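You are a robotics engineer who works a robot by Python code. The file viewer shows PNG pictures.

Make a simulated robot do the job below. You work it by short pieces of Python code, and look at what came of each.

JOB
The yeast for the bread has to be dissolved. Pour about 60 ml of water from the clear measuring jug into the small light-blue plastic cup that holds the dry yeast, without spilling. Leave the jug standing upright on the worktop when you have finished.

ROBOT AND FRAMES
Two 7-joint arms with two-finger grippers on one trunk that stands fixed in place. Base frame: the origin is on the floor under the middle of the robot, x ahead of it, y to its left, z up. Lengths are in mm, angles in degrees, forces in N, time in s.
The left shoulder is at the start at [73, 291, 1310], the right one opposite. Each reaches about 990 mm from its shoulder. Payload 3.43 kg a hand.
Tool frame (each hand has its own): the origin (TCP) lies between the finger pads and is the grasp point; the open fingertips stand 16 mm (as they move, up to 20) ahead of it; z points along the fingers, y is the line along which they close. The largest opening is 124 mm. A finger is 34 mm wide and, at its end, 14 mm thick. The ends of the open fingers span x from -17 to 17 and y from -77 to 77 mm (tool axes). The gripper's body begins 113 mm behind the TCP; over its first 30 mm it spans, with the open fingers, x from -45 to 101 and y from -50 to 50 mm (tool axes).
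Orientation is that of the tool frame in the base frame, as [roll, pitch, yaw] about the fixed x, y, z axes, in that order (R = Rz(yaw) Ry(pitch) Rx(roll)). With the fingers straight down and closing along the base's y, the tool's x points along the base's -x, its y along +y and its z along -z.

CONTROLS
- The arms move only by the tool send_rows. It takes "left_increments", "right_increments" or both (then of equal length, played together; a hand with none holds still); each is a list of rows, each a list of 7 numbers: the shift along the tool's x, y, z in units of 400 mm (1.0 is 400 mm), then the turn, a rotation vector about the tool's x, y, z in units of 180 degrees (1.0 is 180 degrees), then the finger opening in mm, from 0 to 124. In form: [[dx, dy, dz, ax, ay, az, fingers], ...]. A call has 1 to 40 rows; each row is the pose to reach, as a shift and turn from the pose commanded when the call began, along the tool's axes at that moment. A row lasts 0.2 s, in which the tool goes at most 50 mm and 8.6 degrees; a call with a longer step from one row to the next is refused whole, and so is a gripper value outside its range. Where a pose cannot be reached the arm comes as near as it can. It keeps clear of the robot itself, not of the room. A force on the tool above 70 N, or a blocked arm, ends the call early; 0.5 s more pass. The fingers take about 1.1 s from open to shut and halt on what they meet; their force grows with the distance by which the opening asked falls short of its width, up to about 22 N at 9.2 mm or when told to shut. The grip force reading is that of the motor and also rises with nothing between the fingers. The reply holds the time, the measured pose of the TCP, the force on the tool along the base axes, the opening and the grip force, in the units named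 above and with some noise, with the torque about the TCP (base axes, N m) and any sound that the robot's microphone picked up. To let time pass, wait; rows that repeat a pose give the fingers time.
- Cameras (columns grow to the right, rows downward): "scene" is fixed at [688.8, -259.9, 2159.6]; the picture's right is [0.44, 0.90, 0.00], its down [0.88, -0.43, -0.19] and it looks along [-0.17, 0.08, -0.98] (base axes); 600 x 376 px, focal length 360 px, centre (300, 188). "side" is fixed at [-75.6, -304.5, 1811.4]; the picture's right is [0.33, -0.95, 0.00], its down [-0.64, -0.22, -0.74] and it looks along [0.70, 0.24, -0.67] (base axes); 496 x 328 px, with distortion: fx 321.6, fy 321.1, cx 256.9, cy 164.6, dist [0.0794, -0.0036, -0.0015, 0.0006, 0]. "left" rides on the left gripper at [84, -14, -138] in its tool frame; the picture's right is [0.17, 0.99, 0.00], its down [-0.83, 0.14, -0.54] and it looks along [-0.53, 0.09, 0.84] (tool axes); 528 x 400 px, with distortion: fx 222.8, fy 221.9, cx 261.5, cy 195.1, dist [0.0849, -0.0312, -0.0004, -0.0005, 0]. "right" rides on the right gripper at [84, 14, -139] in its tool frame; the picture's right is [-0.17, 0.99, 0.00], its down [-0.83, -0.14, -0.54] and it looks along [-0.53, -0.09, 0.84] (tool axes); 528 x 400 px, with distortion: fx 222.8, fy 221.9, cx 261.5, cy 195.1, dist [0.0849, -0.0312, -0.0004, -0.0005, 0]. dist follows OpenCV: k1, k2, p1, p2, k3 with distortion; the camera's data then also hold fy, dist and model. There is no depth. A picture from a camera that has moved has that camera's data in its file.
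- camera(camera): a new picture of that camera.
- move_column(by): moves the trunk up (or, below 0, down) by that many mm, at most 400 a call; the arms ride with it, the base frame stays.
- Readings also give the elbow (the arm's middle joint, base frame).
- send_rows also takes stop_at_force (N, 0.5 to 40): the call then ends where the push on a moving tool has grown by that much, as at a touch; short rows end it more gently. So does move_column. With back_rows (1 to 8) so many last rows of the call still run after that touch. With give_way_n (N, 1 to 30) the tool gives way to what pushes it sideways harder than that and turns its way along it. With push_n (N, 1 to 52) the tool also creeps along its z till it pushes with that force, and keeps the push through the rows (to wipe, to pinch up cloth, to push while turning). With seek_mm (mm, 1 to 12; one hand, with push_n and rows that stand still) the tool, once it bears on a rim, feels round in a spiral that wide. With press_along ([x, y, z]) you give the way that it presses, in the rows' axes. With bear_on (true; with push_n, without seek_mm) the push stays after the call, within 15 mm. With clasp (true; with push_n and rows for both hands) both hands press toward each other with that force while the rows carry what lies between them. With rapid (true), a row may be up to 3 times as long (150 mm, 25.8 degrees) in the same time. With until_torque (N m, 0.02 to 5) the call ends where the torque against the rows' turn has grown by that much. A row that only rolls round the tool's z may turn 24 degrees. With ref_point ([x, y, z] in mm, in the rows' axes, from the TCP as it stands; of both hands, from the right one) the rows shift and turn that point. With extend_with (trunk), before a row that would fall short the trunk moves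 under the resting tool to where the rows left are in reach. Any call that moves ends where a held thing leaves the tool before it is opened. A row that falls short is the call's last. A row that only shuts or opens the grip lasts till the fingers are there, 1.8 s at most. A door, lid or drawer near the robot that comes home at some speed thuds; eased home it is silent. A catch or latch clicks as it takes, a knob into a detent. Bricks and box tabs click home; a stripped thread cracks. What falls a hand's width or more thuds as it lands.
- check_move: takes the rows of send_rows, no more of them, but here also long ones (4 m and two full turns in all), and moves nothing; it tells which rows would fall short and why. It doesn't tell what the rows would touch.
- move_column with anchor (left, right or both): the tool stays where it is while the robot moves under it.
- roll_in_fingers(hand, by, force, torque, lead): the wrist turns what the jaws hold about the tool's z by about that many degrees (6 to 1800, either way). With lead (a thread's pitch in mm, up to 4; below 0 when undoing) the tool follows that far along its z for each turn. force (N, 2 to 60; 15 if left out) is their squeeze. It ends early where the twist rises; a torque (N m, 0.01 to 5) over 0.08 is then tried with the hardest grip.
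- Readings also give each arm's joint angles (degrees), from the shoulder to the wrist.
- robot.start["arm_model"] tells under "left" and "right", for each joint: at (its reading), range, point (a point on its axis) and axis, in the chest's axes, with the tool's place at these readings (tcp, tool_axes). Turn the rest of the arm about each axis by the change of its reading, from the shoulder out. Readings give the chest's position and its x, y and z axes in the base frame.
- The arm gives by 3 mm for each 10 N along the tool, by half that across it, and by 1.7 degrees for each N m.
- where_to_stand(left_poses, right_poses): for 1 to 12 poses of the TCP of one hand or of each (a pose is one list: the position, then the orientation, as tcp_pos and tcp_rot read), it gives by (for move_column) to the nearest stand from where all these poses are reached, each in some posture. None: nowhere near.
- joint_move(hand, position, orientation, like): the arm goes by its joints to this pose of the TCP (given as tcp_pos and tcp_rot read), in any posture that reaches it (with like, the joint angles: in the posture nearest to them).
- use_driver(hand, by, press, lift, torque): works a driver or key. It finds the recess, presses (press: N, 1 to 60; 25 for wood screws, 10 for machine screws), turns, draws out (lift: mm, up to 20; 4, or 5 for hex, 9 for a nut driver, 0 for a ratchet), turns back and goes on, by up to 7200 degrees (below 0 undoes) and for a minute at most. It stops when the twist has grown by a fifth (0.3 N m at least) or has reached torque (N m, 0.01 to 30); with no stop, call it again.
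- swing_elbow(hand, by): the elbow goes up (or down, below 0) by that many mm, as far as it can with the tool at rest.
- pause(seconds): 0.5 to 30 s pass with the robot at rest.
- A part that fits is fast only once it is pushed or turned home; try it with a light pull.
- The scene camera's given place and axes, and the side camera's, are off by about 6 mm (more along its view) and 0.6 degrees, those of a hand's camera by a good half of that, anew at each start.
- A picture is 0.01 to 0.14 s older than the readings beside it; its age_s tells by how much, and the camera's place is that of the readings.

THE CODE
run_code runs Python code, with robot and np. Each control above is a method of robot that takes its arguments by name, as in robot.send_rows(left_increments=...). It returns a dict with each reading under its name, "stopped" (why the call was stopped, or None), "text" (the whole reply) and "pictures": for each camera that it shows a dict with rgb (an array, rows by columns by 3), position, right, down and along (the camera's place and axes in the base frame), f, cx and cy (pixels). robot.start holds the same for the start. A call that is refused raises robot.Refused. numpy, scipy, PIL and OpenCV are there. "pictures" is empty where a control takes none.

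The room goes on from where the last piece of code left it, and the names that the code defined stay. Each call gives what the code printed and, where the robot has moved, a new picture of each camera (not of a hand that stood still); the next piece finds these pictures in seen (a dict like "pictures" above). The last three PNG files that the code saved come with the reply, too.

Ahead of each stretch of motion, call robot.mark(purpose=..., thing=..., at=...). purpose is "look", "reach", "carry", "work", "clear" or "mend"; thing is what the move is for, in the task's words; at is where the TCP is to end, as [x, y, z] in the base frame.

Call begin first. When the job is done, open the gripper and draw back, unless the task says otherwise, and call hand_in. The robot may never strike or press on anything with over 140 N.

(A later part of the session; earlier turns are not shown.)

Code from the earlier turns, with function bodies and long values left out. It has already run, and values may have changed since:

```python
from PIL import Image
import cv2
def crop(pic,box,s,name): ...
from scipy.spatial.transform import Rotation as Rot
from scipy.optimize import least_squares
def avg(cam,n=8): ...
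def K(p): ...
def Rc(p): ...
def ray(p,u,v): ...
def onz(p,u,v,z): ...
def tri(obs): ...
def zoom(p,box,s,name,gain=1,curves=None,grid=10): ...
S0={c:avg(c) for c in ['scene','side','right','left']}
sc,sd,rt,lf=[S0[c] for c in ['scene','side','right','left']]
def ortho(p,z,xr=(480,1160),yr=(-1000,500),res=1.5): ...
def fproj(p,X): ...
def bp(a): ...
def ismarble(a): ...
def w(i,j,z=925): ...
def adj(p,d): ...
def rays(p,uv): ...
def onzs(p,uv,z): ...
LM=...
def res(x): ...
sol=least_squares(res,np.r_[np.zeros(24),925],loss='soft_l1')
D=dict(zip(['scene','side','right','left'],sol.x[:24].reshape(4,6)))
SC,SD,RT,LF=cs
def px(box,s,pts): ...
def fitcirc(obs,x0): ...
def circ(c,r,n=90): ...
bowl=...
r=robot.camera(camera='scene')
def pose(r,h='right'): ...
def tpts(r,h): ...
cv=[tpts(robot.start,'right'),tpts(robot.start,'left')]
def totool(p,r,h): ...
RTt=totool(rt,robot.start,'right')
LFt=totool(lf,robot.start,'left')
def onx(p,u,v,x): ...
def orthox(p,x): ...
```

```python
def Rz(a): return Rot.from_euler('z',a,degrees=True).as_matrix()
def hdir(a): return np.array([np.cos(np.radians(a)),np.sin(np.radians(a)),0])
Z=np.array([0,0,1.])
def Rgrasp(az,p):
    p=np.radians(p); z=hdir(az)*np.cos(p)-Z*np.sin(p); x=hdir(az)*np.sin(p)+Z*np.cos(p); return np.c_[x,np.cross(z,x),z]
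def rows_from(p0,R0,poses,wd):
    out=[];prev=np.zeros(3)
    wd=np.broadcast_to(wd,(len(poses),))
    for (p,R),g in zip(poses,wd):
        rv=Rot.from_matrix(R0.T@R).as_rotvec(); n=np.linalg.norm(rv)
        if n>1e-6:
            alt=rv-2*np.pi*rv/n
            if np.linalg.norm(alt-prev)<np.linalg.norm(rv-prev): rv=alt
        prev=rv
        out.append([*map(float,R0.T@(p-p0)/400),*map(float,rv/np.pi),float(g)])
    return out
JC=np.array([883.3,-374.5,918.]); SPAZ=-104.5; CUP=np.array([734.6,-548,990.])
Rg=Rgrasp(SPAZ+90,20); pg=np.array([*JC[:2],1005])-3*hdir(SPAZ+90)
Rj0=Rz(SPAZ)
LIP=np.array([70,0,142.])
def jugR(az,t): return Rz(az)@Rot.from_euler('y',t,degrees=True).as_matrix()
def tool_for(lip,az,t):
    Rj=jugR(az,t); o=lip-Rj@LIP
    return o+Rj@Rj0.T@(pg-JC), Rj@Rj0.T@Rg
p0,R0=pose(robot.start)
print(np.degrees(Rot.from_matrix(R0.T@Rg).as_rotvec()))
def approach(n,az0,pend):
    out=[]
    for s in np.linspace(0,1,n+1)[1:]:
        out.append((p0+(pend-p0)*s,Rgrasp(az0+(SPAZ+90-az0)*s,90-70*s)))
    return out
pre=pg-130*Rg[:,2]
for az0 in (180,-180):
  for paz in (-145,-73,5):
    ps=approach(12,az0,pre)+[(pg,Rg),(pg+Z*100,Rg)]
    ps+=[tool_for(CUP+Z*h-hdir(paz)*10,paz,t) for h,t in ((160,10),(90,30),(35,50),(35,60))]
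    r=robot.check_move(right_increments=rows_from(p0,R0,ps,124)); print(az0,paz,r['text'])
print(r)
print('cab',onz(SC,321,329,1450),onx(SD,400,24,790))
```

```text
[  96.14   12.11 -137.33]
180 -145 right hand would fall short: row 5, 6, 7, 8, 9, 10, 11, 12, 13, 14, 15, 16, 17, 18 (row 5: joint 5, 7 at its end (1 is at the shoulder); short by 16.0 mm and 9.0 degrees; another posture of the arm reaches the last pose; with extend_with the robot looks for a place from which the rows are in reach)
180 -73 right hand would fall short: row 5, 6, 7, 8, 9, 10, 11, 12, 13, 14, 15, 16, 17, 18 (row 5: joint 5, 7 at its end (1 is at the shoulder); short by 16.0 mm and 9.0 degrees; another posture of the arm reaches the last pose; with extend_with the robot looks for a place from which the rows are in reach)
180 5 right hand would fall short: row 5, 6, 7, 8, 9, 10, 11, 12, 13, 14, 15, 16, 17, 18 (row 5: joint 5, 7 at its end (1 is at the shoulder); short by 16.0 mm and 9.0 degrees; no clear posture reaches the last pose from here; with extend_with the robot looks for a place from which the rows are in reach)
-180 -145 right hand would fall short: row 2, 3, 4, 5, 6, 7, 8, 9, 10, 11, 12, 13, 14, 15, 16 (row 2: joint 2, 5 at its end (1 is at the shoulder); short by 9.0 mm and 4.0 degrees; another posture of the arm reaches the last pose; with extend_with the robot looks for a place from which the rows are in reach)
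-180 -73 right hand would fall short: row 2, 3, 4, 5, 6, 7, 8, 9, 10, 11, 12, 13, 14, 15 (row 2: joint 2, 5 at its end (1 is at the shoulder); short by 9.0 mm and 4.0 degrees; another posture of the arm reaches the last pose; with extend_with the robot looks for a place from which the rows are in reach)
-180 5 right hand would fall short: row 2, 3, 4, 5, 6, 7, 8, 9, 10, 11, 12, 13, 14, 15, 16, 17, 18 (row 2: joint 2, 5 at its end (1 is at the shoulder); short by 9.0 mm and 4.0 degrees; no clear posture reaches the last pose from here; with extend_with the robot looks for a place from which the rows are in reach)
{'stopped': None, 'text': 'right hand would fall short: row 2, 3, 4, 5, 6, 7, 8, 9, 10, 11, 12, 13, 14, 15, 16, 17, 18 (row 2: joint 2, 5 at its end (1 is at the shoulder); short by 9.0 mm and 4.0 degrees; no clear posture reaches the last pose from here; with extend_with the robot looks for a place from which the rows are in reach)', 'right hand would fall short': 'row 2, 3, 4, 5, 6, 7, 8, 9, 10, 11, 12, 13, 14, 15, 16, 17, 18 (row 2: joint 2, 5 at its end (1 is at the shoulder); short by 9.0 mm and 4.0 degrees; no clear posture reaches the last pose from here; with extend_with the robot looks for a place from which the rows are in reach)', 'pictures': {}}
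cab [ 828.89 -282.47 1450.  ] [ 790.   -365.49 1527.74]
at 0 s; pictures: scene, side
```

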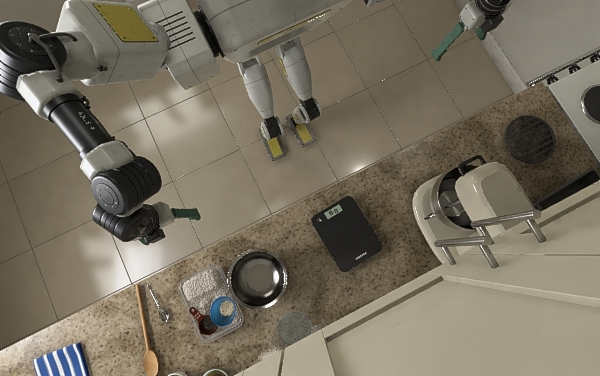

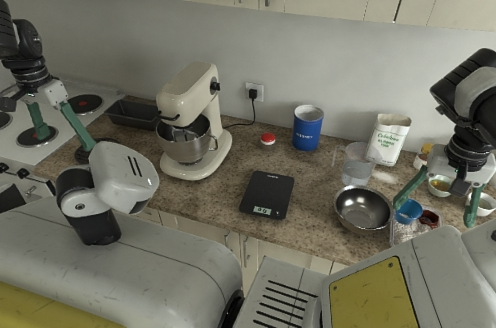

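```python
AM=robot.start['arm_model']['right']
def chest(r): return np.array(r['chest position'],float),np.array(r['chest axes'],float).T
CH=chest(robot.start)
lo,hi=np.array(AM['range']).T; q0=np.array(AM['at'])
AX=np.array(AM['axis']);AX/=np.linalg.norm(AX,axis=1)[:,None];PT=np.array(AM['point'])
TA=CH[1].T@R0
def rodr(a,t):
    Kx=np.array([[0,-a[2],a[1]],[a[2],0,-a[0]],[-a[1],a[0],0]]); return np.eye(3)+np.sin(t)*Kx+(1-np.cos(t))*Kx@Kx
def fk(q,ch=None):
    c,C=ch or CH; R=np.eye(3);t=np.zeros(3);pts=[]
    for i in range(7):
        pts.append(c+C@(R@PT[i]+t))
        Ri=rodr(AX[i],np.radians(q[i]-q0[i])); t=t+R@(PT[i]-Ri@PT[i]); R=R@Ri
    return c+C@(R@np.array(AM['tcp'])+t),C@R@TA,np.array(pts)
print(fk(q0))
def ik(p,R,qs,wt=.02,ch=None):
    def f(q):
        a,B,_=fk(q,ch); return np.r_[a-p,5*np.degrees(Rot.from_matrix(R.T@B).as_rotvec()),wt*(q-qs)]
    s=least_squares(f,np.clip(qs,lo+1.1,hi-1.1),bounds=(lo+1,hi-1)); return s.x,np.linalg.norm(s.fun[:6])
rng=np.random.default_rng(0)
def sols(p,R,n=25,ch=None):
    o=[]
    for _ in range(n):
        q,e=ik(p,R,rng.uniform(lo,hi),.01,ch)
        if e<1: o.append(q)
    return sorted(o,key=lambda q:q[2])
for nm,(p,R) in {'grasp':(pg,Rg),'p-145':tool_for(CUP+Z*35-hdir(-145)*10,-145,56),'p-73':tool_for(CUP+Z*40-hdir(-73)*10,-73,56)}.items():
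    print(nm,p)
    for q in sols(p,R): print(q.round(0),fk(q)[2][3].round(0),fk(q)[2][4].round(0))
```

```text
(array([ 480.58, -515.7 , 1261.  ]), array([[-1., -0.,  0.],
       [ 0.,  1., -0.],
       [-0., -0., -1.]]), array([[  72.99, -215.9 , 1310.64],
       [  72.97, -290.8 , 1310.64],
       [  97.05, -364.71, 1396.  ],
       [ 184.37, -530.33, 1592.31],
       [ 451.74, -465.79, 1561.87],
       [ 480.58, -515.7 , 1506.02],
       [ 480.54, -515.7 , 1451.06]]))
grasp [ 880.4  -373.75 1005.  ]
[ 126.   23. -146.   75.  -15.  -46.  -25.] [ 435. -423. 1343.] [ 618. -330. 1157.]
[ 122.   27. -138.   75.  -13.  -47.  -35.] [ 426. -447. 1324.] [ 616. -339. 1153.]
[ 95.  38. -89.  75.   1. -51. -86.] [ 373. -504. 1193.] [ 597. -364. 1110.]
[ 88.  37. -78.  75.   4. -50. -97.] [ 362. -500. 1163.] [ 593. -362. 1099.]
[  81.   36.  -67.   75.    7.  -50. -109.] [ 350. -491. 1131.] [ 589. -358. 1088.]
[  68.   26.  -39.   75.   14.  -46. -139.] [ 326. -438. 1059.] [ 583. -336. 1067.]
[  67.   24.  -37.   75.   15.  -46. -141.] [ 325. -432. 1054.] [ 583. -333. 1065.]
[  61.   13.  -19.   74.   17.  -42. -163.] [ 315. -369. 1020.] [ 583. -312. 1061.]
[  60.    9.  -12.   74.   18.  -41. -171.] [ 313. -343. 1013.] [ 583. -305. 1061.]
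[  60.    9.  -12.   74.   18.  -41. -171.] [ 313. -343. 1013.] [ 583. -305. 1061.]
[  60.    9.  -12.   74.   18.  -41. -171.] [ 313. -343. 1013.] [ 583. -305. 1061.]
[ 60.  -2.   3.  75.  17. -37. 171.] [ 315. -279. 1010.] [ 585. -289. 1066.]
[ 61.  -4.   7.  75.  17. -36. 167.] [ 316. -265. 1012.] [ 586. -286. 1068.]
[ 69. -22.  37.  75.  11. -31. 136.] [ 337. -165. 1059.] [ 592. -269. 1084.]
[ 69. -22.  37.  75.  11. -31. 136.] [ 337. -165. 1059.] [ 592. -269. 1084.]
[123. -21. 146.  75. -12. -31.  52.] [ 440. -172. 1330.] [ 612. -270. 1137.]
p-145 [ 810.49 -491.2  1052.28]
[ 128.   21. -146.   79.  -57.  -58.   74.] [ 435. -415. 1359.] [ 610. -310. 1172.]
[ 128.   21. -146.   79.  -57.  -58.   74.] [ 435. -415. 1359.] [ 610. -310. 1172.]
[ 126.   26. -138.   79.  -55.  -63.   65.] [ 427. -442. 1345.] [ 610. -321. 1176.]
[ 113.   41. -113.   83.  -28.  -76.   20.] [ 382. -521. 1280.] [ 586. -375. 1163.]
[ 108.   44. -107.   85.  -10.  -77.   -0.] [ 367. -535. 1256.] [ 573. -388. 1144.]
[ 106.   44. -106.   85.   -5.  -77.   -5.] [ 364. -537. 1250.] [ 570. -391. 1138.]
[  58.   -3.    4.   81.   42.  -26. -142.] [ 304. -272. 1002.] [ 569. -285. 1080.]
[-60. 146.  55.  81. -47. -70.  47.] [ 407. -484. 1316.] [ 603. -346. 1177.]
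[-60. 146.  55.  81. -47. -70.  47.] [ 407. -484. 1316.] [ 603. -346. 1177.]
[-60. 146.  55.  81. -47. -70.  47.] [ 407. -484. 1316.] [ 603. -346. 1177.]
[-61. 145.  57.  81. -45. -71.  43.] [ 404. -490. 1311.] [ 601. -350. 1177.]
[-65. 141.  64.  83. -34. -75.  27.] [ 388. -513. 1290.] [ 591. -368. 1169.]
[-65. 141.  64.  83. -34. -75.  27.] [ 388. -513. 1290.] [ 591. -368. 1169.]
[-65. 141.  64.  83. -34. -75.  27.] [ 388. -513. 1290.] [ 591. -368. 1169.]
[123. -22. 146.  82. -35. -21. 129.] [ 437. -163. 1329.] [ 583. -277. 1123.]
[123. -22. 146.  82. -35. -21. 129.] [ 437. -163. 1329.] [ 583. -277. 1123.]
[123. -22. 146.  82. -35. -21. 129.] [ 437. -163. 1329.] [ 583. -277. 1123.]
[123. -22. 146.  82. -35. -21. 129.] [ 437. -163. 1329.] [ 583. -277. 1123.]
[123. -22. 146.  82. -35. -21. 129.] [ 437. -163. 1329.] [ 583. -277. 1123.]
[123. -22. 146.  82. -35. -21. 129.] [ 437. -163. 1329.] [ 583. -277. 1123.]
p-73 [ 704.03 -458.28 1057.28]
[  99.   75. -105.   91.   18.   17.  -41.] [ 195. -654. 1265.] [ 429. -613. 1123.]
[ 88.  75. -89.  91.  12.  18. -44.] [ 187. -655. 1250.] [ 429. -613. 1124.]
[ 61.  73. -52.  91.  -1.  19. -52.] [ 168. -651. 1208.] [ 430. -612. 1128.]
[ 57.  71. -45.  91.  -5.  19. -54.] [ 165. -649. 1198.] [ 430. -613. 1128.]
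[ 48.  67. -29.  91. -14.  18. -59.] [ 158. -639. 1168.] [ 431. -614. 1130.]
[ 45.  65. -23.  90. -19.  17. -62.] [ 157. -633. 1153.] [ 432. -615. 1131.]
[ 42.  61. -15.  90. -25.  16. -66.] [ 156. -623. 1133.] [ 433. -617. 1131.]
[ 41.  58.  -9.  89. -31.  15. -69.] [ 157. -613. 1116.] [ 434. -619. 1132.]
[ 42.  44.  10.  87. -53.   7. -82.] [ 178. -562. 1056.] [ 437. -629. 1127.]
[-45. 122.  10.  86.  53.   7. -20.] [ 282. -613. 1349.] [ 434. -628. 1118.]
[-45. 120.  14.  87.  50.   8. -22.] [ 273. -619. 1344.] [ 433. -626. 1118.]
[ 44.  38.  17.  85. -61.   2. -86.] [ 193. -537. 1038.] [ 438. -634. 1123.]
[-65. 107.  54.  90.  26.  16. -36.] [ 212. -650. 1288.] [ 429. -615. 1121.]
[  96.  -11.   95.   91.   10. -114.  123.] [ 433. -251. 1176.] [ 499. -515. 1128.]
[  96.  -11.   95.   91.   10. -114.  123.] [ 433. -251. 1176.] [ 499. -515. 1128.]
[  96.  -11.   95.   91.   10. -114.  123.] [ 433. -251. 1176.] [ 499. -515. 1128.]
[  96.  -11.   95.   91.    9. -114.  124.] [ 433. -251. 1176.] [ 498. -515. 1128.]
[  96.  -11.   95.   91.    9. -114.  124.] [ 433. -251. 1177.] [ 498. -515. 1127.]
[ 101.  -10.  104.   91.   -9. -114.  134.] [ 441. -255. 1200.] [ 494. -513. 1115.]
at 0 s; pictures: none, as the robot has not moved
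```

```python
pw=np.array([*JC[:2],1175])-200*hdir(SPAZ+90); Rw=Rgrasp(SPAZ+90,22)
print(pw,Rot.from_matrix(Rw).as_euler('xyz',degrees=True))
for q in sols(pw,Rw,20):
    path=np.array([fk(q0+(q-q0)*s)[0] for s in np.linspace(0,1,21)]); d=(pw-p0)/np.linalg.norm(pw-p0)
    print(q.round(0),fk(q)[2][3].round(0),np.linalg.norm(np.cross(path-p0,d),axis=1).max().round(),path.min(0).round(),path.max(0).round())
def jugpts():
    o=[]
    for hh in np.linspace(0,142,30):
        a=np.linspace(-np.pi,np.pi,60); rr=48.5+9*hh/142+13*np.clip((hh-100)/42,0,1)*np.clip(1-abs(a)/.5,0,1)
        o.append(np.c_[rr*np.cos(a),rr*np.sin(a),0*a+hh])
    o.append(np.array([[97,y,hh] for y in(-9,9) for hh in range(30,140,8)]))
    return np.vstack(o)
JP=jugpts()
def handpts(wd=108):
    o=[]
    for s in(1,-1):
        for z in np.arange(-110,19,4.):
            yo=50+(wd/2+15-50)*(z+110)/125; hw=17 if z>-35 else 13
            o+=[[x,s*y,z] for x in(-hw,0,hw) for y in(yo,yo-14)]
    o+=[[x,y,z] for x in(-25,25) for y in range(-52,53,13) for z in(-113,-135,-160)]
    o+=[[45*np.cos(a),45*np.sin(a),z] for a in np.linspace(0,6.28,24) for z in range(-140,-300,-15)]
    return np.array(o,float)
HP=handpts()
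from scipy.spatial import cKDTree
BOWL=bowl[0]
OBS=np.vstack([circ(BOWL[:3],95,200),circ(BOWL[:3]-Z*15,85,150),circ(BOWL[:3]-Z*35,75,150),circ(BOWL[:3]-Z*55,58,150),circ(CUP,44,100),circ(CUP-Z*20,38,100)])
T=cKDTree(OBS)
for paz in (-150,-140,-130,-104,-90,-80,-73,-60):
    o=[]
    for h_,t in((35,52),(40,52),(45,52),(50,45),(70,35),(110,20)):
        lip=CUP+Z*h_-hdir(paz)*8; Rj=jugR(paz,t); p,R=tool_for(lip,paz,t)
        o.append((round(T.query(lip+(JP-LIP)@Rj.T)[0].min()),round(T.query(p+HP@R.T)[0].min())))
    print(paz,o)
```

```text
[ 689.67 -324.42 1175.  ] [180.  -68.  -14.5]
[ 145.   35. -123.  122.  -78.  -56.   14.] [ 373. -488. 1452.] 294.0 [ 392. -676.  959.] [ 690. -324. 1261.]
[ 139.   37. -115.  122.  -83.  -57.   12.] [ 376. -501. 1424.] 293.0 [ 389. -679.  965.] [ 690. -324. 1261.]
[  87.   45.  -74.  123.   65.  -92. -161.] [ 334. -541. 1176.] 202.0 [ 481. -624. 1175.] [ 710. -324. 1261.]
[  79.   44.  -62.  124.   49.  -91. -154.] [ 318. -539. 1145.] 194.0 [ 481. -618. 1175.] [ 711. -324. 1261.]
[  72.   42.  -50.  124.   32.  -90. -145.] [ 303. -531. 1114.] 189.0 [ 481. -615. 1175.] [ 711. -324. 1261.]
[  65.   38.  -36.  125.    8.  -90. -134.] [ 291. -512. 1081.] 188.0 [ 481. -614. 1155.] [ 707. -324. 1261.]
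[  61.   31.  -22.  125.  -21.  -90. -119.] [ 288. -477. 1049.] 194.0 [ 481. -618. 1117.] [ 700. -324. 1261.]
[  60.   27.  -17.  124.  -34.  -90. -112.] [ 291. -457. 1039.] 200.0 [ 481. -621. 1101.] [ 698. -324. 1261.]
[  60.   25.  -15.  124.  -38.  -91. -110.] [ 293. -448. 1035.] 202.0 [ 481. -622. 1095.] [ 696. -324. 1261.]
[ 61.  16.  -4. 123. -64. -92. -98.] [ 308. -397. 1023.] 214.0 [ 481. -630. 1068.] [ 692. -324. 1261.]
[-34. 146.  55. 122. -77. -55.  14.] [ 373. -484. 1459.] 84.0 [ 481. -527. 1170.] [ 690. -324. 1261.]
[-34. 146.  55. 122. -77. -55.  14.] [ 373. -484. 1459.] 84.0 [ 481. -527. 1170.] [ 690. -324. 1261.]
[-35. 146.  56. 122. -77. -55.  14.] [ 373. -485. 1457.] 84.0 [ 481. -527. 1170.] [ 690. -324. 1261.]
-150 [(2, 9), (5, 13), (6, 16), (3, 12), (3, 12), (21, 39)]
-140 [(2, 5), (4, 9), (6, 14), (3, 12), (2, 12), (4, 39)]
-130 [(2, 2), (1, 6), (1, 10), (1, 9), (2, 12), (2, 39)]
-104 [(1, 1), (2, 5), (1, 1), (1, 1), (2, 12), (1, 39)]
-90 [(2, 1), (4, 5), (3, 9), (2, 6), (2, 8), (1, 39)]
-80 [(2, 4), (4, 5), (1, 9), (3, 8), (2, 8), (12, 39)]
-73 [(2, 6), (4, 7), (2, 11), (3, 8), (3, 8), (16, 39)]
-60 [(2, 1), (5, 4), (2, 8), (3, 5), (3, 9), (4, 39)]
at 0 s; pictures: none, as the robot has not moved
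```

```python
JP[JP[:,0]==97,0]=-97
for paz in (-150,-140,-104,-90,-80,-73,-60):
    o=[]
    for h_,t in((35,52),(40,52),(45,52),(55,45),(75,35),(115,20)):
        lip=CUP+Z*h_-hdir(paz)*8; Rj=jugR(paz,t); p,R=tool_for(lip,paz,t)
        o.append((round(T.query(lip+(JP-LIP)@Rj.T)[0].min()),round(T.query(p+HP@R.T)[0].min())))
    print(paz,o)
pw=np.array([700,-385,1165.]); Rw=Rgrasp(6,22)
for q in sols(pw,Rw,20):
    path=np.array([fk(q0+(q-q0)*s)[0] for s in np.linspace(0,1,21)]); d=(pw-p0)/np.linalg.norm(pw-p0)
    print(q.round(0),fk(q)[2][3].round(0),np.linalg.norm(np.cross(path-p0,d),axis=1).max().round(),path.min(0).round(),path.max(0).round())
print('pre')
for q in sols(pg-90*Rg[:,2],Rg,14): print(q.round(0),fk(q)[2][3].round(0))
def eul(R): return Rot.from_matrix(R).as_euler('xyz',degrees=True).tolist()
print(robot.where_to_stand(right_poses=[[*map(float,p),*eul(R)] for p,R in [(pw,Rw),(pg,Rg),tool_for(CUP+Z*45,-75,56)]])['text'])
```

```text
-150 [(21, 9), (25, 13), (29, 16), (30, 15), (28, 15), (22, 43)]
-140 [(12, 5), (15, 9), (17, 14), (14, 15), (11, 15), (5, 43)]
-104 [(1, 1), (2, 5), (1, 1), (2, 4), (2, 15), (2, 43)]
-90 [(2, 1), (4, 5), (6, 9), (3, 5), (2, 13), (3, 43)]
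-80 [(18, 4), (22, 5), (26, 9), (24, 11), (22, 13), (14, 43)]
-73 [(19, 6), (23, 7), (27, 11), (27, 13), (28, 13), (18, 43)]
-60 [(8, 1), (10, 4), (13, 8), (10, 9), (8, 13), (8, 43)]
[ 156.   62. -146.  121.   -8.  -38.  -64.] [ 239. -624. 1415.] 229.0 [ 437. -688. 1044.] [ 700. -383. 1261.]
[117.  72. -95. 121. -24. -40. -73.] [ 222. -647. 1311.] 204.0 [ 460. -678. 1093.] [ 700. -385. 1261.]
[106.  72. -81. 120. -27. -40. -75.] [ 221. -647. 1290.] 196.0 [ 468. -670. 1102.] [ 700. -385. 1261.]
[ 82.  69. -51. 120. -36. -42. -79.] [ 220. -640. 1235.] 176.0 [ 480. -644. 1114.] [ 700. -385. 1261.]
[ 80.  68. -48. 120. -36. -42. -80.] [ 220. -639. 1230.] 175.0 [ 480. -641. 1114.] [ 700. -385. 1261.]
[-11. 146.  -2. 121.  19. -39. -48.] [ 293. -507. 1543.] 70.0 [ 481. -526. 1149.] [ 701. -385. 1261.]
[-11. 146.  -2. 121.  19. -39. -48.] [ 293. -507. 1543.] 70.0 [ 481. -526. 1149.] [ 701. -385. 1261.]
[ 57.  32.   8. 118. -73. -53. -99.] [ 264. -499. 1048.] 153.0 [ 481. -602. 1108.] [ 700. -385. 1261.]
[ 67.  -8.  16. 117.  83. -95.  77.] [ 347. -246. 1043.] 317.0 [ 481. -770. 1149.] [ 700. -385. 1481.]
[ 69. -18.  27. 119.  55. -92.  90.] [ 343. -184. 1056.] 299.0 [ 481. -743. 1157.] [ 700. -385. 1452.]
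[-21. 120.  29. 121.  -5. -38. -62.] [ 243. -616. 1431.] 60.0 [ 481. -517. 1138.] [ 700. -384. 1261.]
[ 69. -22.  32. 120.  43. -91.  97.] [ 341. -163. 1064.] 289.0 [ 481. -731. 1160.] [ 700. -385. 1439.]
[ 69. -22.  32. 120.  43. -91.  97.] [ 341. -163. 1064.] 289.0 [ 481. -731. 1160.] [ 700. -385. 1439.]
[ 69. -22.  32. 120.  43. -91.  97.] [ 341. -163. 1064.] 289.0 [ 481. -731. 1160.] [ 700. -385. 1439.]
[ 69. -22.  32. 120.  43. -91.  97.] [ 341. -163. 1064.] 289.0 [ 481. -731. 1160.] [ 700. -385. 1439.]
[-23. 118.  33. 121.  -8. -38. -63.] [ 240. -622. 1418.] 60.0 [ 481. -516. 1136.] [ 700. -383. 1261.]
[158.  -3. 146. 119.  55. -46. -28.] [ 377. -291. 1549.] 523.0 [-300. -882.  922.] [ 700. -385. 1885.]
[158.  -3. 146. 119.  55. -46. -28.] [ 377. -291. 1549.] 523.0 [-300. -882.  922.] [ 700. -385. 1885.]
pre
[ 128.   34. -134.   97.  -22.  -60.  -31.] [ 402. -488. 1356.]
[  80.   44.  -71.   97.   11.  -64. -107.] [ 319. -539. 1145.]
[  78.   44.  -68.   97.   12.  -63. -111.] [ 315. -535. 1136.]
[  77.   43.  -66.   97.   13.  -63. -113.] [ 313. -533. 1129.]
[  56.   25.  -32.   96.   26.  -57. -156.] [ 274. -439. 1016.]
[  52.   16.  -21.   96.   28.  -54. -171.] [ 264. -383.  988.]
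[ 50.   2.  -7.  96.  27. -49. 171.] [ 259. -302.  972.]
[ 50.   2.  -7.  96.  27. -49. 171.] [ 259. -302.  972.]
[ 50.   2.  -7.  96.  27. -49. 171.] [ 259. -302.  972.]
[ 50.  -2.  -3.  96.  26. -48. 166.] [ 259. -276.  972.]
[ 55. -22.  20.  97.  20. -43. 141.] [ 271. -157. 1007.]
[-52. 146.  45.  97. -22. -60. -31.] [ 402. -487. 1358.]
by: -100.0
at 0 s; pictures: scene, side
```

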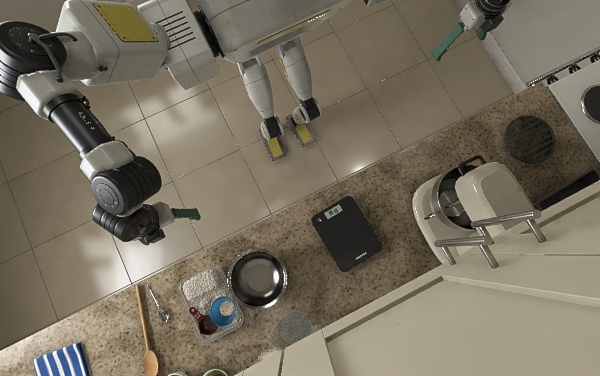

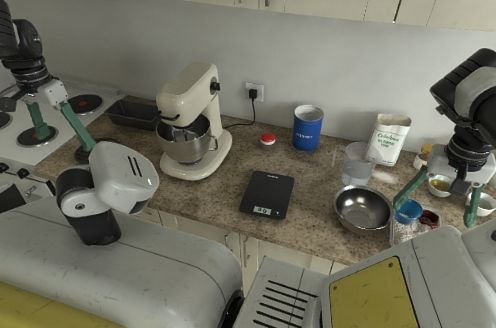

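```python
for nm,(p,R) in dict(w=(pw,Rw),pre=(pg-90*Rg[:,2],Rg),g=(pg,Rg),lift=(pg+Z*100,Rg),p75=tool_for(CUP+Z*45,-75,56),p150=tool_for(CUP+Z*45,-150,56)).items():
    print(nm,robot.where_to_stand(right_poses=[[*map(float,p),*eul(R)]])['text'])
qw,_=ik(pw,Rw,np.array([-21,120,29,121,-5,-38,-62.]))
ps=[fk(q0+(qw-q0)*s)[:2] for s in np.linspace(0,1,15)[1:]]
ps+=[(pg-90*Rg[:,2],Rg),(pg,Rg),(pg+Z*100,Rg)]
ps+=[tool_for(CUP+Z*h-hdir(-75)*10,-75,t) for h,t in ((160,10),(90,30),(35,50),(35,60))]
print(robot.check_move(right_increments=rows_from(p0,R0,ps,124))['text'])
```

```text
w by: 0.0
pre by: 0.0
g by: -100.0
lift by: 0.0
p75 by: 0.0
p150 by: 0.0
every row is in reach
at 0 s; pictures: scene, side
```

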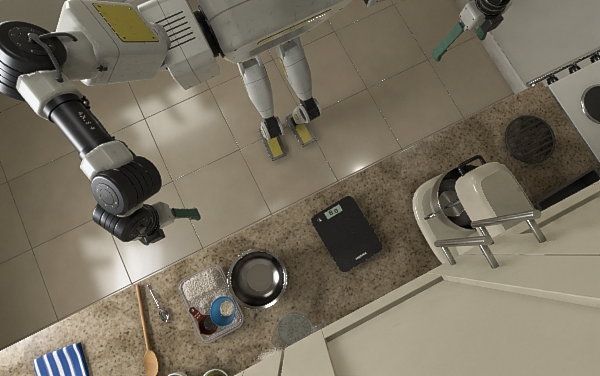

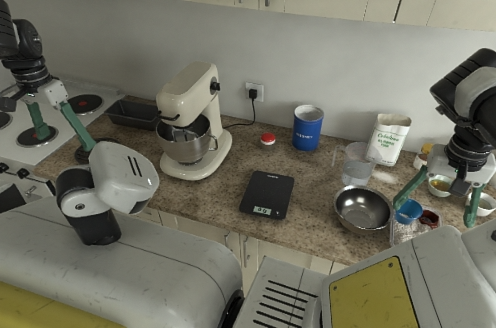

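```python
robot.mark(purpose='reach',thing='clear measuring jug',at=[880,-374,1005])
last=robot.move_column(by=-100); print(last['text'])
CH=chest(last); p1,R1=pose(last); q1=np.array(last['right_joint angles']); print(fk(q1)[0])
for nm,(p,R) in dict(w=(np.array([735,-352,1105.]),Rgrasp(-6,22)),pre=(pg-90*Rg[:,2],Rg),g=(pg,Rg),p150=tool_for(CUP+Z*45,-150,56)).items():
    print(nm)
    for q in sols(p,R,20):
        if q[1]>90: print(q.round(0),fk(q)[2][3].round(0))
```

```text
time_s: 1.8
left_tcp_pos: [388.9, 372.9, 1198.8]
left_tcp_rot: [180.0, 0.1, -179.9]
left_ft_force: [0.0, -0.7, -0.3]
left_wrist_torque: [0.03, 0.02, -0.01]
left_width: 124.1
left_gripper_force: 0.1
left_joint angles: [31.7, 140.8, 30.9, 125.6, -70.2, 54.1, 151.3]
left_elbow: [124.9, 523.6, 1518.8]
right_tcp_pos: [481.0, -516.0, 1160.9]
right_tcp_rot: [-179.9, 0.2, -180.0]
right_ft_force: [0.4, -0.6, 0.6]
right_wrist_torque: [-0.01, -0.01, 0.01]
right_width: 124.2
right_gripper_force: 0.1
right_joint angles: [19.1, 136.7, 18.5, 101.5, -77.8, 43.7, 120.1]
right_elbow: [186.6, -547.3, 1481.7]
trunk travel left (down, up): [-365.0, 226.0]
chest position: [74.2, 0.2, 1220.7]
chest axes: [[0.8421, 0.0, -0.5393], [0.0, 1.0, -0.0001], [0.5393, 0.0, 0.8421]]
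[ 480.43 -515.49 1159.5 ]
w
[ -7. 146.  25. 121. -28. -46. -17.] [ 324. -495. 1441.]
[ -7. 146.  25. 121. -28. -46. -17.] [ 324. -495. 1441.]
[ -9. 144.  28. 121. -30. -47. -18.] [ 323. -506. 1431.]
[ -9. 144.  28. 121. -30. -47. -19.] [ 323. -506. 1431.]
[-30. 127.  63. 120. -48. -51. -32.] [ 323. -582. 1313.]
[-44. 124.  82. 119. -55. -53. -37.] [ 326. -593. 1262.]
[-54. 123.  95. 119. -59. -55. -40.] [ 328. -595. 1228.]
pre
[-31. 146.  44. 105. -41. -55. -15.] [ 398. -487. 1338.]
[-31. 146.  44. 105. -41. -55. -15.] [ 398. -487. 1338.]
[-31. 146.  44. 105. -41. -55. -15.] [ 398. -487. 1338.]
[-31. 146.  44. 105. -41. -55. -15.] [ 398. -487. 1338.]
[-37. 140.  56. 105. -43. -58. -24.] [ 391. -516. 1299.]
[-50. 134.  74. 105. -43. -62. -38.] [ 380. -546. 1238.]
g
[-42. 146.  50.  86. -25. -48. -36.] [ 417. -486. 1279.]
[-42. 146.  50.  86. -25. -48. -36.] [ 417. -486. 1279.]
[-42. 146.  50.  86. -25. -48. -36.] [ 417. -486. 1279.]
[-54. 139.  71.  86. -23. -53. -55.] [ 402. -520. 1217.]
p150
[-44. 146.  61.  85. -78. -66.  66.] [ 420. -483. 1273.]
[-44. 146.  61.  85. -78. -66.  66.] [ 420. -483. 1273.]
[-65. 136.  97.  88. -64. -84.  29.] [ 388. -536. 1174.]
[-65. 136.  97.  88. -64. -84.  29.] [ 388. -535. 1174.]
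at 2 s; pictures: scene, right, left, side
```

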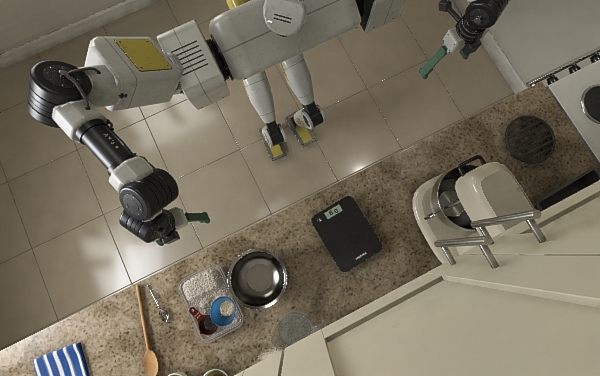

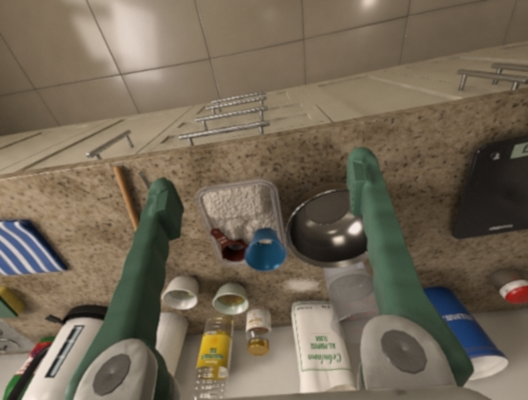

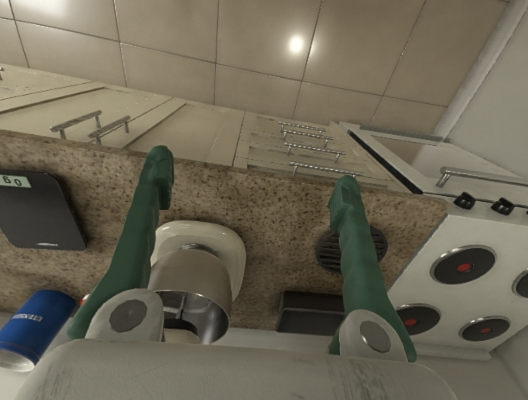

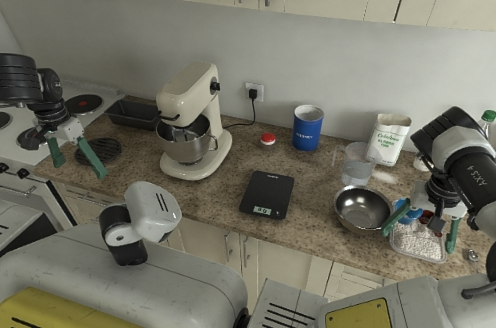

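```python
S1={c:avg(c) for c in ['scene','side','right','left']}; st1=last
pw=pg-125*hdir(SPAZ+90)+Z*60; Rw=Rg
qw,e=ik(pw,Rw,np.array([-28,138,50,115,-45,-55,-20.])); print(pw,qw,e)
def ease(n):
    v=np.minimum(1,np.minimum(np.arange(1,n+1),np.arange(n,0,-1))/max(1,min(4,n/3))); return np.cumsum(v)/v.sum()
ps=[]
for s in ease(27):
    R=fk(q1+(qw-q1)*s)[1]; p=p1+(pw-p1)*s; p[2]=p1[2]+(pw[2]-p1[2])*s**1.6; ps.append((p,R))
ps[-1]=(pw,Rw)
def steps(p,R,ps):
    a=[(p,R)]+list(ps); return max(np.linalg.norm(a[i+1][0]-a[i][0]) for i in range(len(ps))),max(np.degrees(Rot.from_matrix(a[i][1].T@a[i+1][1]).magnitude()) for i in range(len(ps)))
print(steps(p1,R1,ps),[round((p+HP@R.T)[:,2].min()) for p,R in ps],[round((p+HP@R.T)[:,0].max()) for p,R in ps])
for paz in(-75,-150):
    ps2=ps+[(pg-70*Rg[:,2],Rg),(pg,Rg),(pg+Z*100,Rg)]+[tool_for(CUP+Z*h-hdir(paz)*10,paz,t) for h,t in ((160,10),(90,30),(35,50),(35,60))]
    print(robot.check_move(right_increments=rows_from(p1,R1,ps2,124))['text'])
```

```text
[ 759.38 -342.45 1065.  ] [-30.2  142.68  52.81 113.11 -56.93 -57.69  -6.97] 0.008324141688163122
(np.float64(14.954885182988656), np.float64(8.13824129439655)) [1142, 1139, 1135, 1129, 1124, 1118, 1112, 1106, 1100, 1094, 1088, 1082, 1077, 1073, 1068, 1064, 1061, 1058, 1055, 1052, 1050, 1048, 1046, 1045, 1044, 1043, 1043] [528, 532, 538, 549, 568, 587, 604, 621, 636, 650, 663, 675, 686, 696, 706, 717, 728, 737, 746, 755, 763, 771, 779, 786, 793, 797, 799]
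every row is in reach
right hand would fall short: row 31, 32, 33 (row 31: joint 2, 5 at its end (1 is at the shoulder); short by 47.0 mm and 16.0 degrees; another posture of the arm reaches the last pose; with extend_with the robot looks for a place from which the rows are in reach)
at 2 s; pictures: scene, side
```

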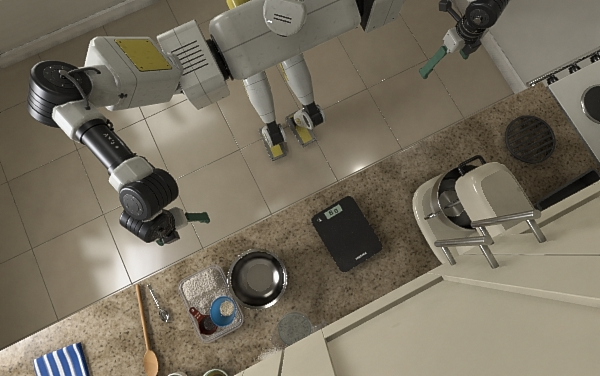

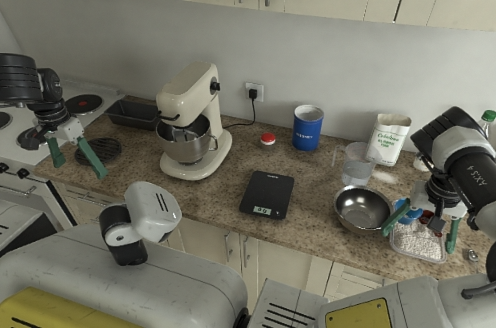

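```python
robot.mark(purpose='reach',thing='clear measuring jug',at=[round(float(v)) for v in pw])
last=robot.send_rows(right_increments=rows_from(p1,R1,ps,124))
def rep(r): print(r['stopped'],{k.replace('right_',''):v for k,v in r.items() if k not in('text','pictures','stopped','chest axes') and not k.startswith('left')})
rep(last); st2=last; cmd=(pw,Rw)
S2={c:avg(c) for c in ['scene','side','right']}
zoom(S2['right'],(0,0,528,400),2.6,'a.png',1,grid=20)
```

```text
None {'time_s': 7.6, 'tcp_pos': [757.8, -342.3, 1063.6], 'tcp_rot': [179.8, -69.7, -14.4], 'ft_force': [0.4, 0.3, 0.1], 'wrist_torque': [0.02, -0.05, 0.0], 'width': 124.2, 'gripper_force': 0.2, 'joint angles': [-34.5, 140.0, 59.2, 113.1, -59.5, -59.4, -10.1], 'elbow': [386.9, -515.4, 1314.3], "right joints allow a turn about the tool's z of": [200.0, -170.0], 'trunk travel left (down, up)': [-365.0, 226.0], 'chest position': [74.6, 0.2, 1220.6]}
at 8 s; pictures: scene, right, side, a.png
```

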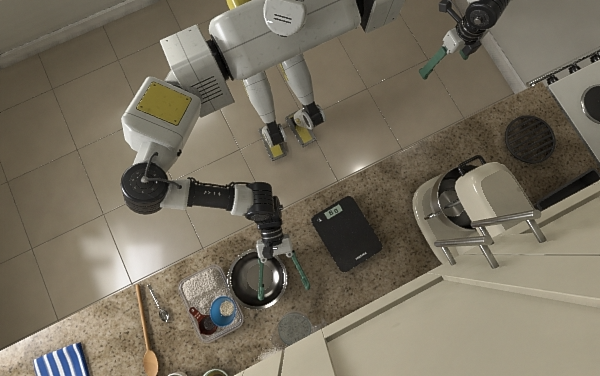

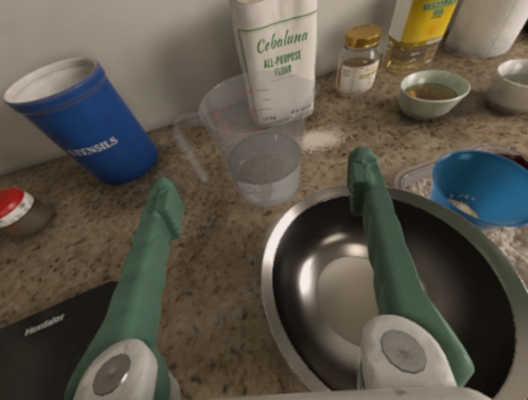

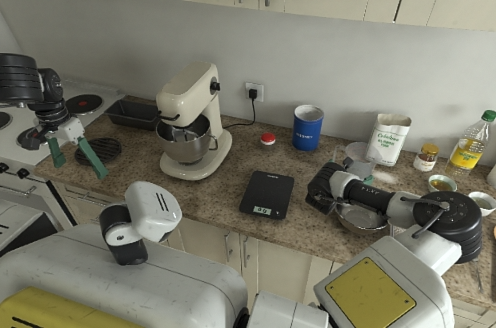

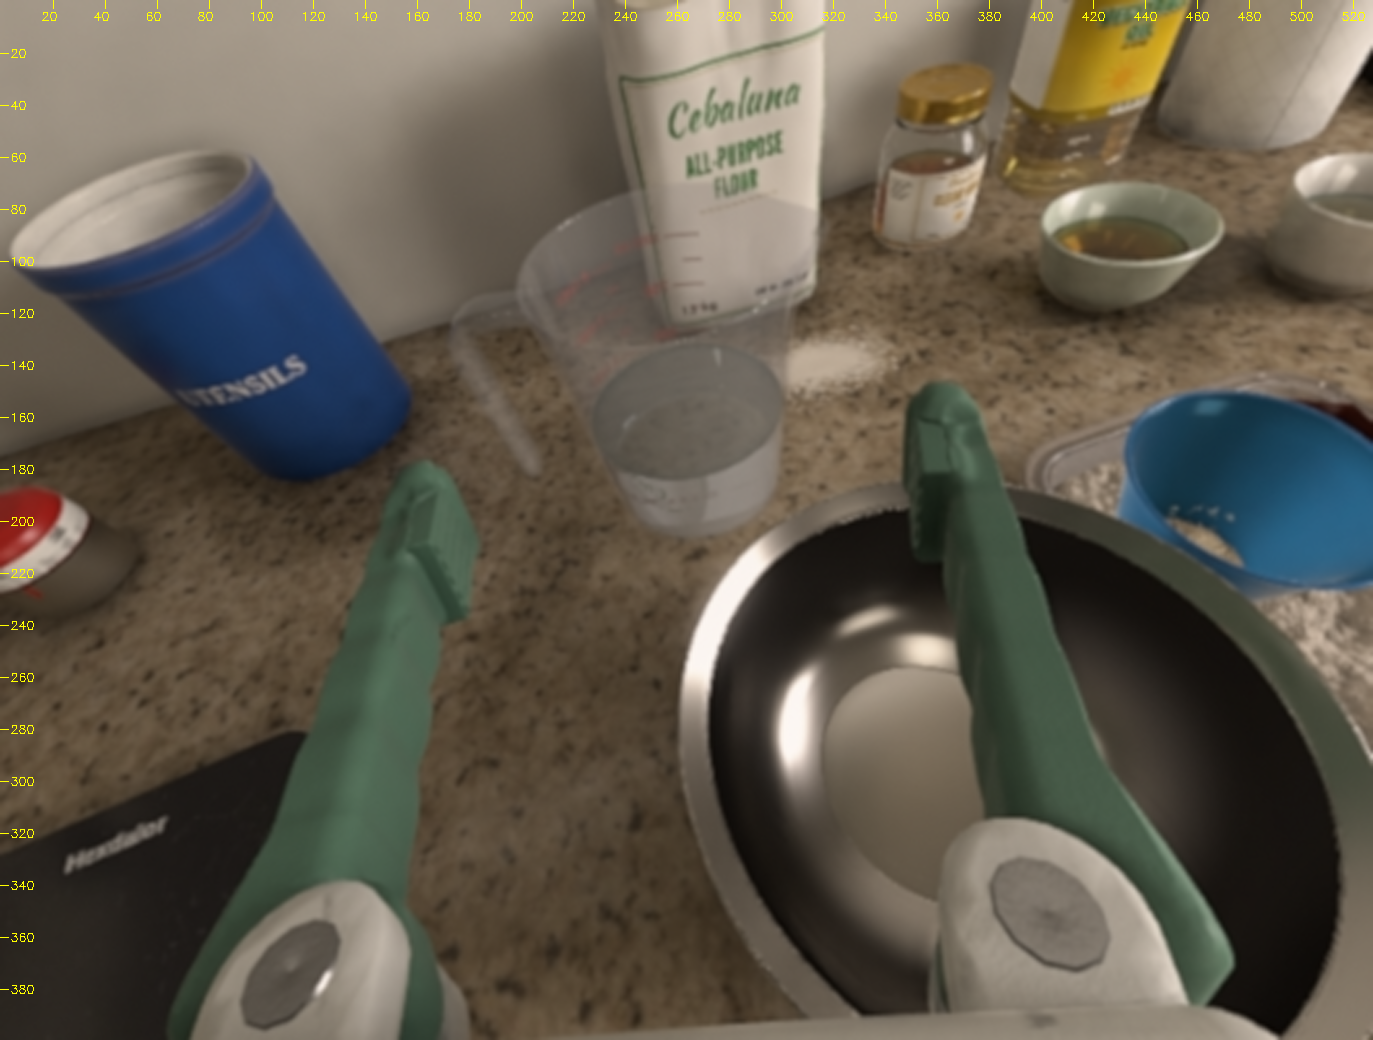

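```python
names=['scene','side','right','left']
views=[('scene',S0['scene']),('side',S0['side']),('right',S0['right']),('left',S0['left']),('right',S1['right']),('left',S1['left']),('right',S2['right'])]
def match(views,D,z0,thr=.68):
    av=[adj(p,D[n]) for n,p in views]
    O=[ortho(p,z0) for p in av]; G=[bp(o) for o in O]; M=[]
    xs=np.arange(1160,480,-1.5); ys=np.arange(500,-1000,-1.5); Y,X=np.meshgrid(ys,xs)
    for p,o in zip(av,O):
        d=np.stack([X,Y,0*X+z0],-1)-p['position']; c=d@p['along']/np.linalg.norm(d,axis=2)
        M.append(ismarble(o)&(c>.55)&(X>530)&(X<1110))
    h=18;s=12;tr=[]
    for i in range(h+s,G[0].shape[0]-h-s,14):
      for j in range(h+s,G[0].shape[1]-h-s,14):
        ok=[c for c in range(len(av)) if M[c][i-h:i+h+1,j-h:j+h+1].mean()>.99]
        if len(ok)<2: continue
        c0=ok[0]; T=G[c0][i-h:i+h+1,j-h:j+h+1]; t=[(c0,*fproj(av[c0],w(i,j,z0))[0])]
        for c in ok[1:]:
            r=cv2.matchTemplate(G[c][i-h-s:i+h+s+1,j-h-s:j+h+s+1],T,cv2.TM_CCOEFF_NORMED)
            a,b=np.unravel_index(r.argmax(),r.shape)
            if r.max()>thr and 0<a<2*s and 0<b<2*s:
                da=.5*(r[a-1,b]-r[a+1,b])/(r[a-1,b]-2*r[a,b]+r[a+1,b]); db=.5*(r[a,b-1]-r[a,b+1])/(r[a,b-1]-2*r[a,b]+r[a,b+1])
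                t.append((c,*fproj(av[c],w(i+a+da-s,j+b+db-s,z0))[0]))
        if len(t)>1: tr.append(t)
    return np.array([(k,)+o for k,t in enumerate(tr) for o in t])
ob=match(views,D,918); print([int((ob[:,1]==c).sum()) for c in range(len(views))])
def res2(x):
    cs=[adj(p,x[6*names.index(n):][:6]+(x[25+6*i:31+6*i] if n in('right','left') else 0)) for i,(n,p) in enumerate(views)]; z=x[24]
    X=np.zeros((len(ob),3))
    for c in range(len(cs)):
        m=ob[:,1]==c; X[m]=onzs(cs[c],ob[m,2:],z)
    idx=ob[:,0].astype(int); mean=np.stack([np.bincount(idx,X[:,a])/np.bincount(idx) for a in range(2)],-1)
    e=((X[:,:2]-mean[idx])/0.6).ravel(); r=[np.sign(e)*np.sqrt(np.log1p(e*e))]
    for l in LM[:6]:
        Xl,_=tri([(cs[c],u,v) for c,u,v in l])
        for c,u,v in l: r.append((fproj(cs[c],Xl)[0]-[u,v])/.4)
    for c in range(4):
        k=1 if c<2 else .55
        r.append(x[6*c:6*c+6]/(k*np.array([5,5,8,.45,.45,.45])))
    r.append((x[25:].reshape(-1,6)/[.4,.4,.4,.06,.06,.06]).ravel())
    return np.concatenate(r)
sol2=least_squares(res2,np.r_[sol.x,np.zeros(6*len(views))])
print(sol2.x[:24].reshape(4,6),sol2.x[24],np.median(abs(sol2.fun)));print(sol2.x[25:].reshape(-1,6))
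print(np.sqrt(np.diag(np.linalg.inv(sol2.jac.T@sol2.jac)))[:25])
D=dict(zip(names,sol2.x[:24].reshape(4,6))); ZT=sol2.x[24]
SC,SD,RT,LF,RT1,LF1,RT2=[adj(p,D[n]+(sol2.x[25+6*i:31+6*i] if n in('right','left') else 0)) for i,(n,p) in enumerate(views)]
zoom(RT2,(160,55,335,215),7,'a.png',1.8)
zoom(RT2,(390,130,528,245),9,'b.png',1.3)
zoom(RT1,(230,215,300,285),12,'c.png',1.3)
```

```text
[346, 245, 269, 140, 248, 120, 77]
[[ 5.72 -2.81 -8.06  0.61 -0.18 -0.39]
 [-1.26  1.57 -4.9   0.32 -0.13  0.1 ]
 [ 1.09 -1.12  8.06  0.2  -0.05 -0.02]
 [ 3.48  1.4  -2.78 -0.   -0.62  0.04]] 908.640116275057 0.16996648331572242
[[-0.   -0.   -0.    0.    0.    0.  ]
 [-0.   -0.   -0.   -0.   -0.   -0.  ]
 [-0.71 -0.31  0.42  0.01  0.   -0.  ]
 [-0.52  0.04  0.5  -0.04  0.02  0.06]
 [ 0.67  0.32 -0.05  0.02  0.01 -0.  ]
 [ 0.59 -0.01 -0.52  0.04 -0.06 -0.06]
 [ 0.06 -0.03 -0.31 -0.02 -0.01  0.01]]
[1.64 2.45 2.16 0.09 0.08 0.07 1.23 1.07 2.54 0.03 0.06 0.05 0.41 0.39 2.68 0.04 0.04 0.07 1.45 1.09 2.62 0.07 0.07 0.07 2.41]
at 8 s; pictures: a.png, b.png, c.png
```

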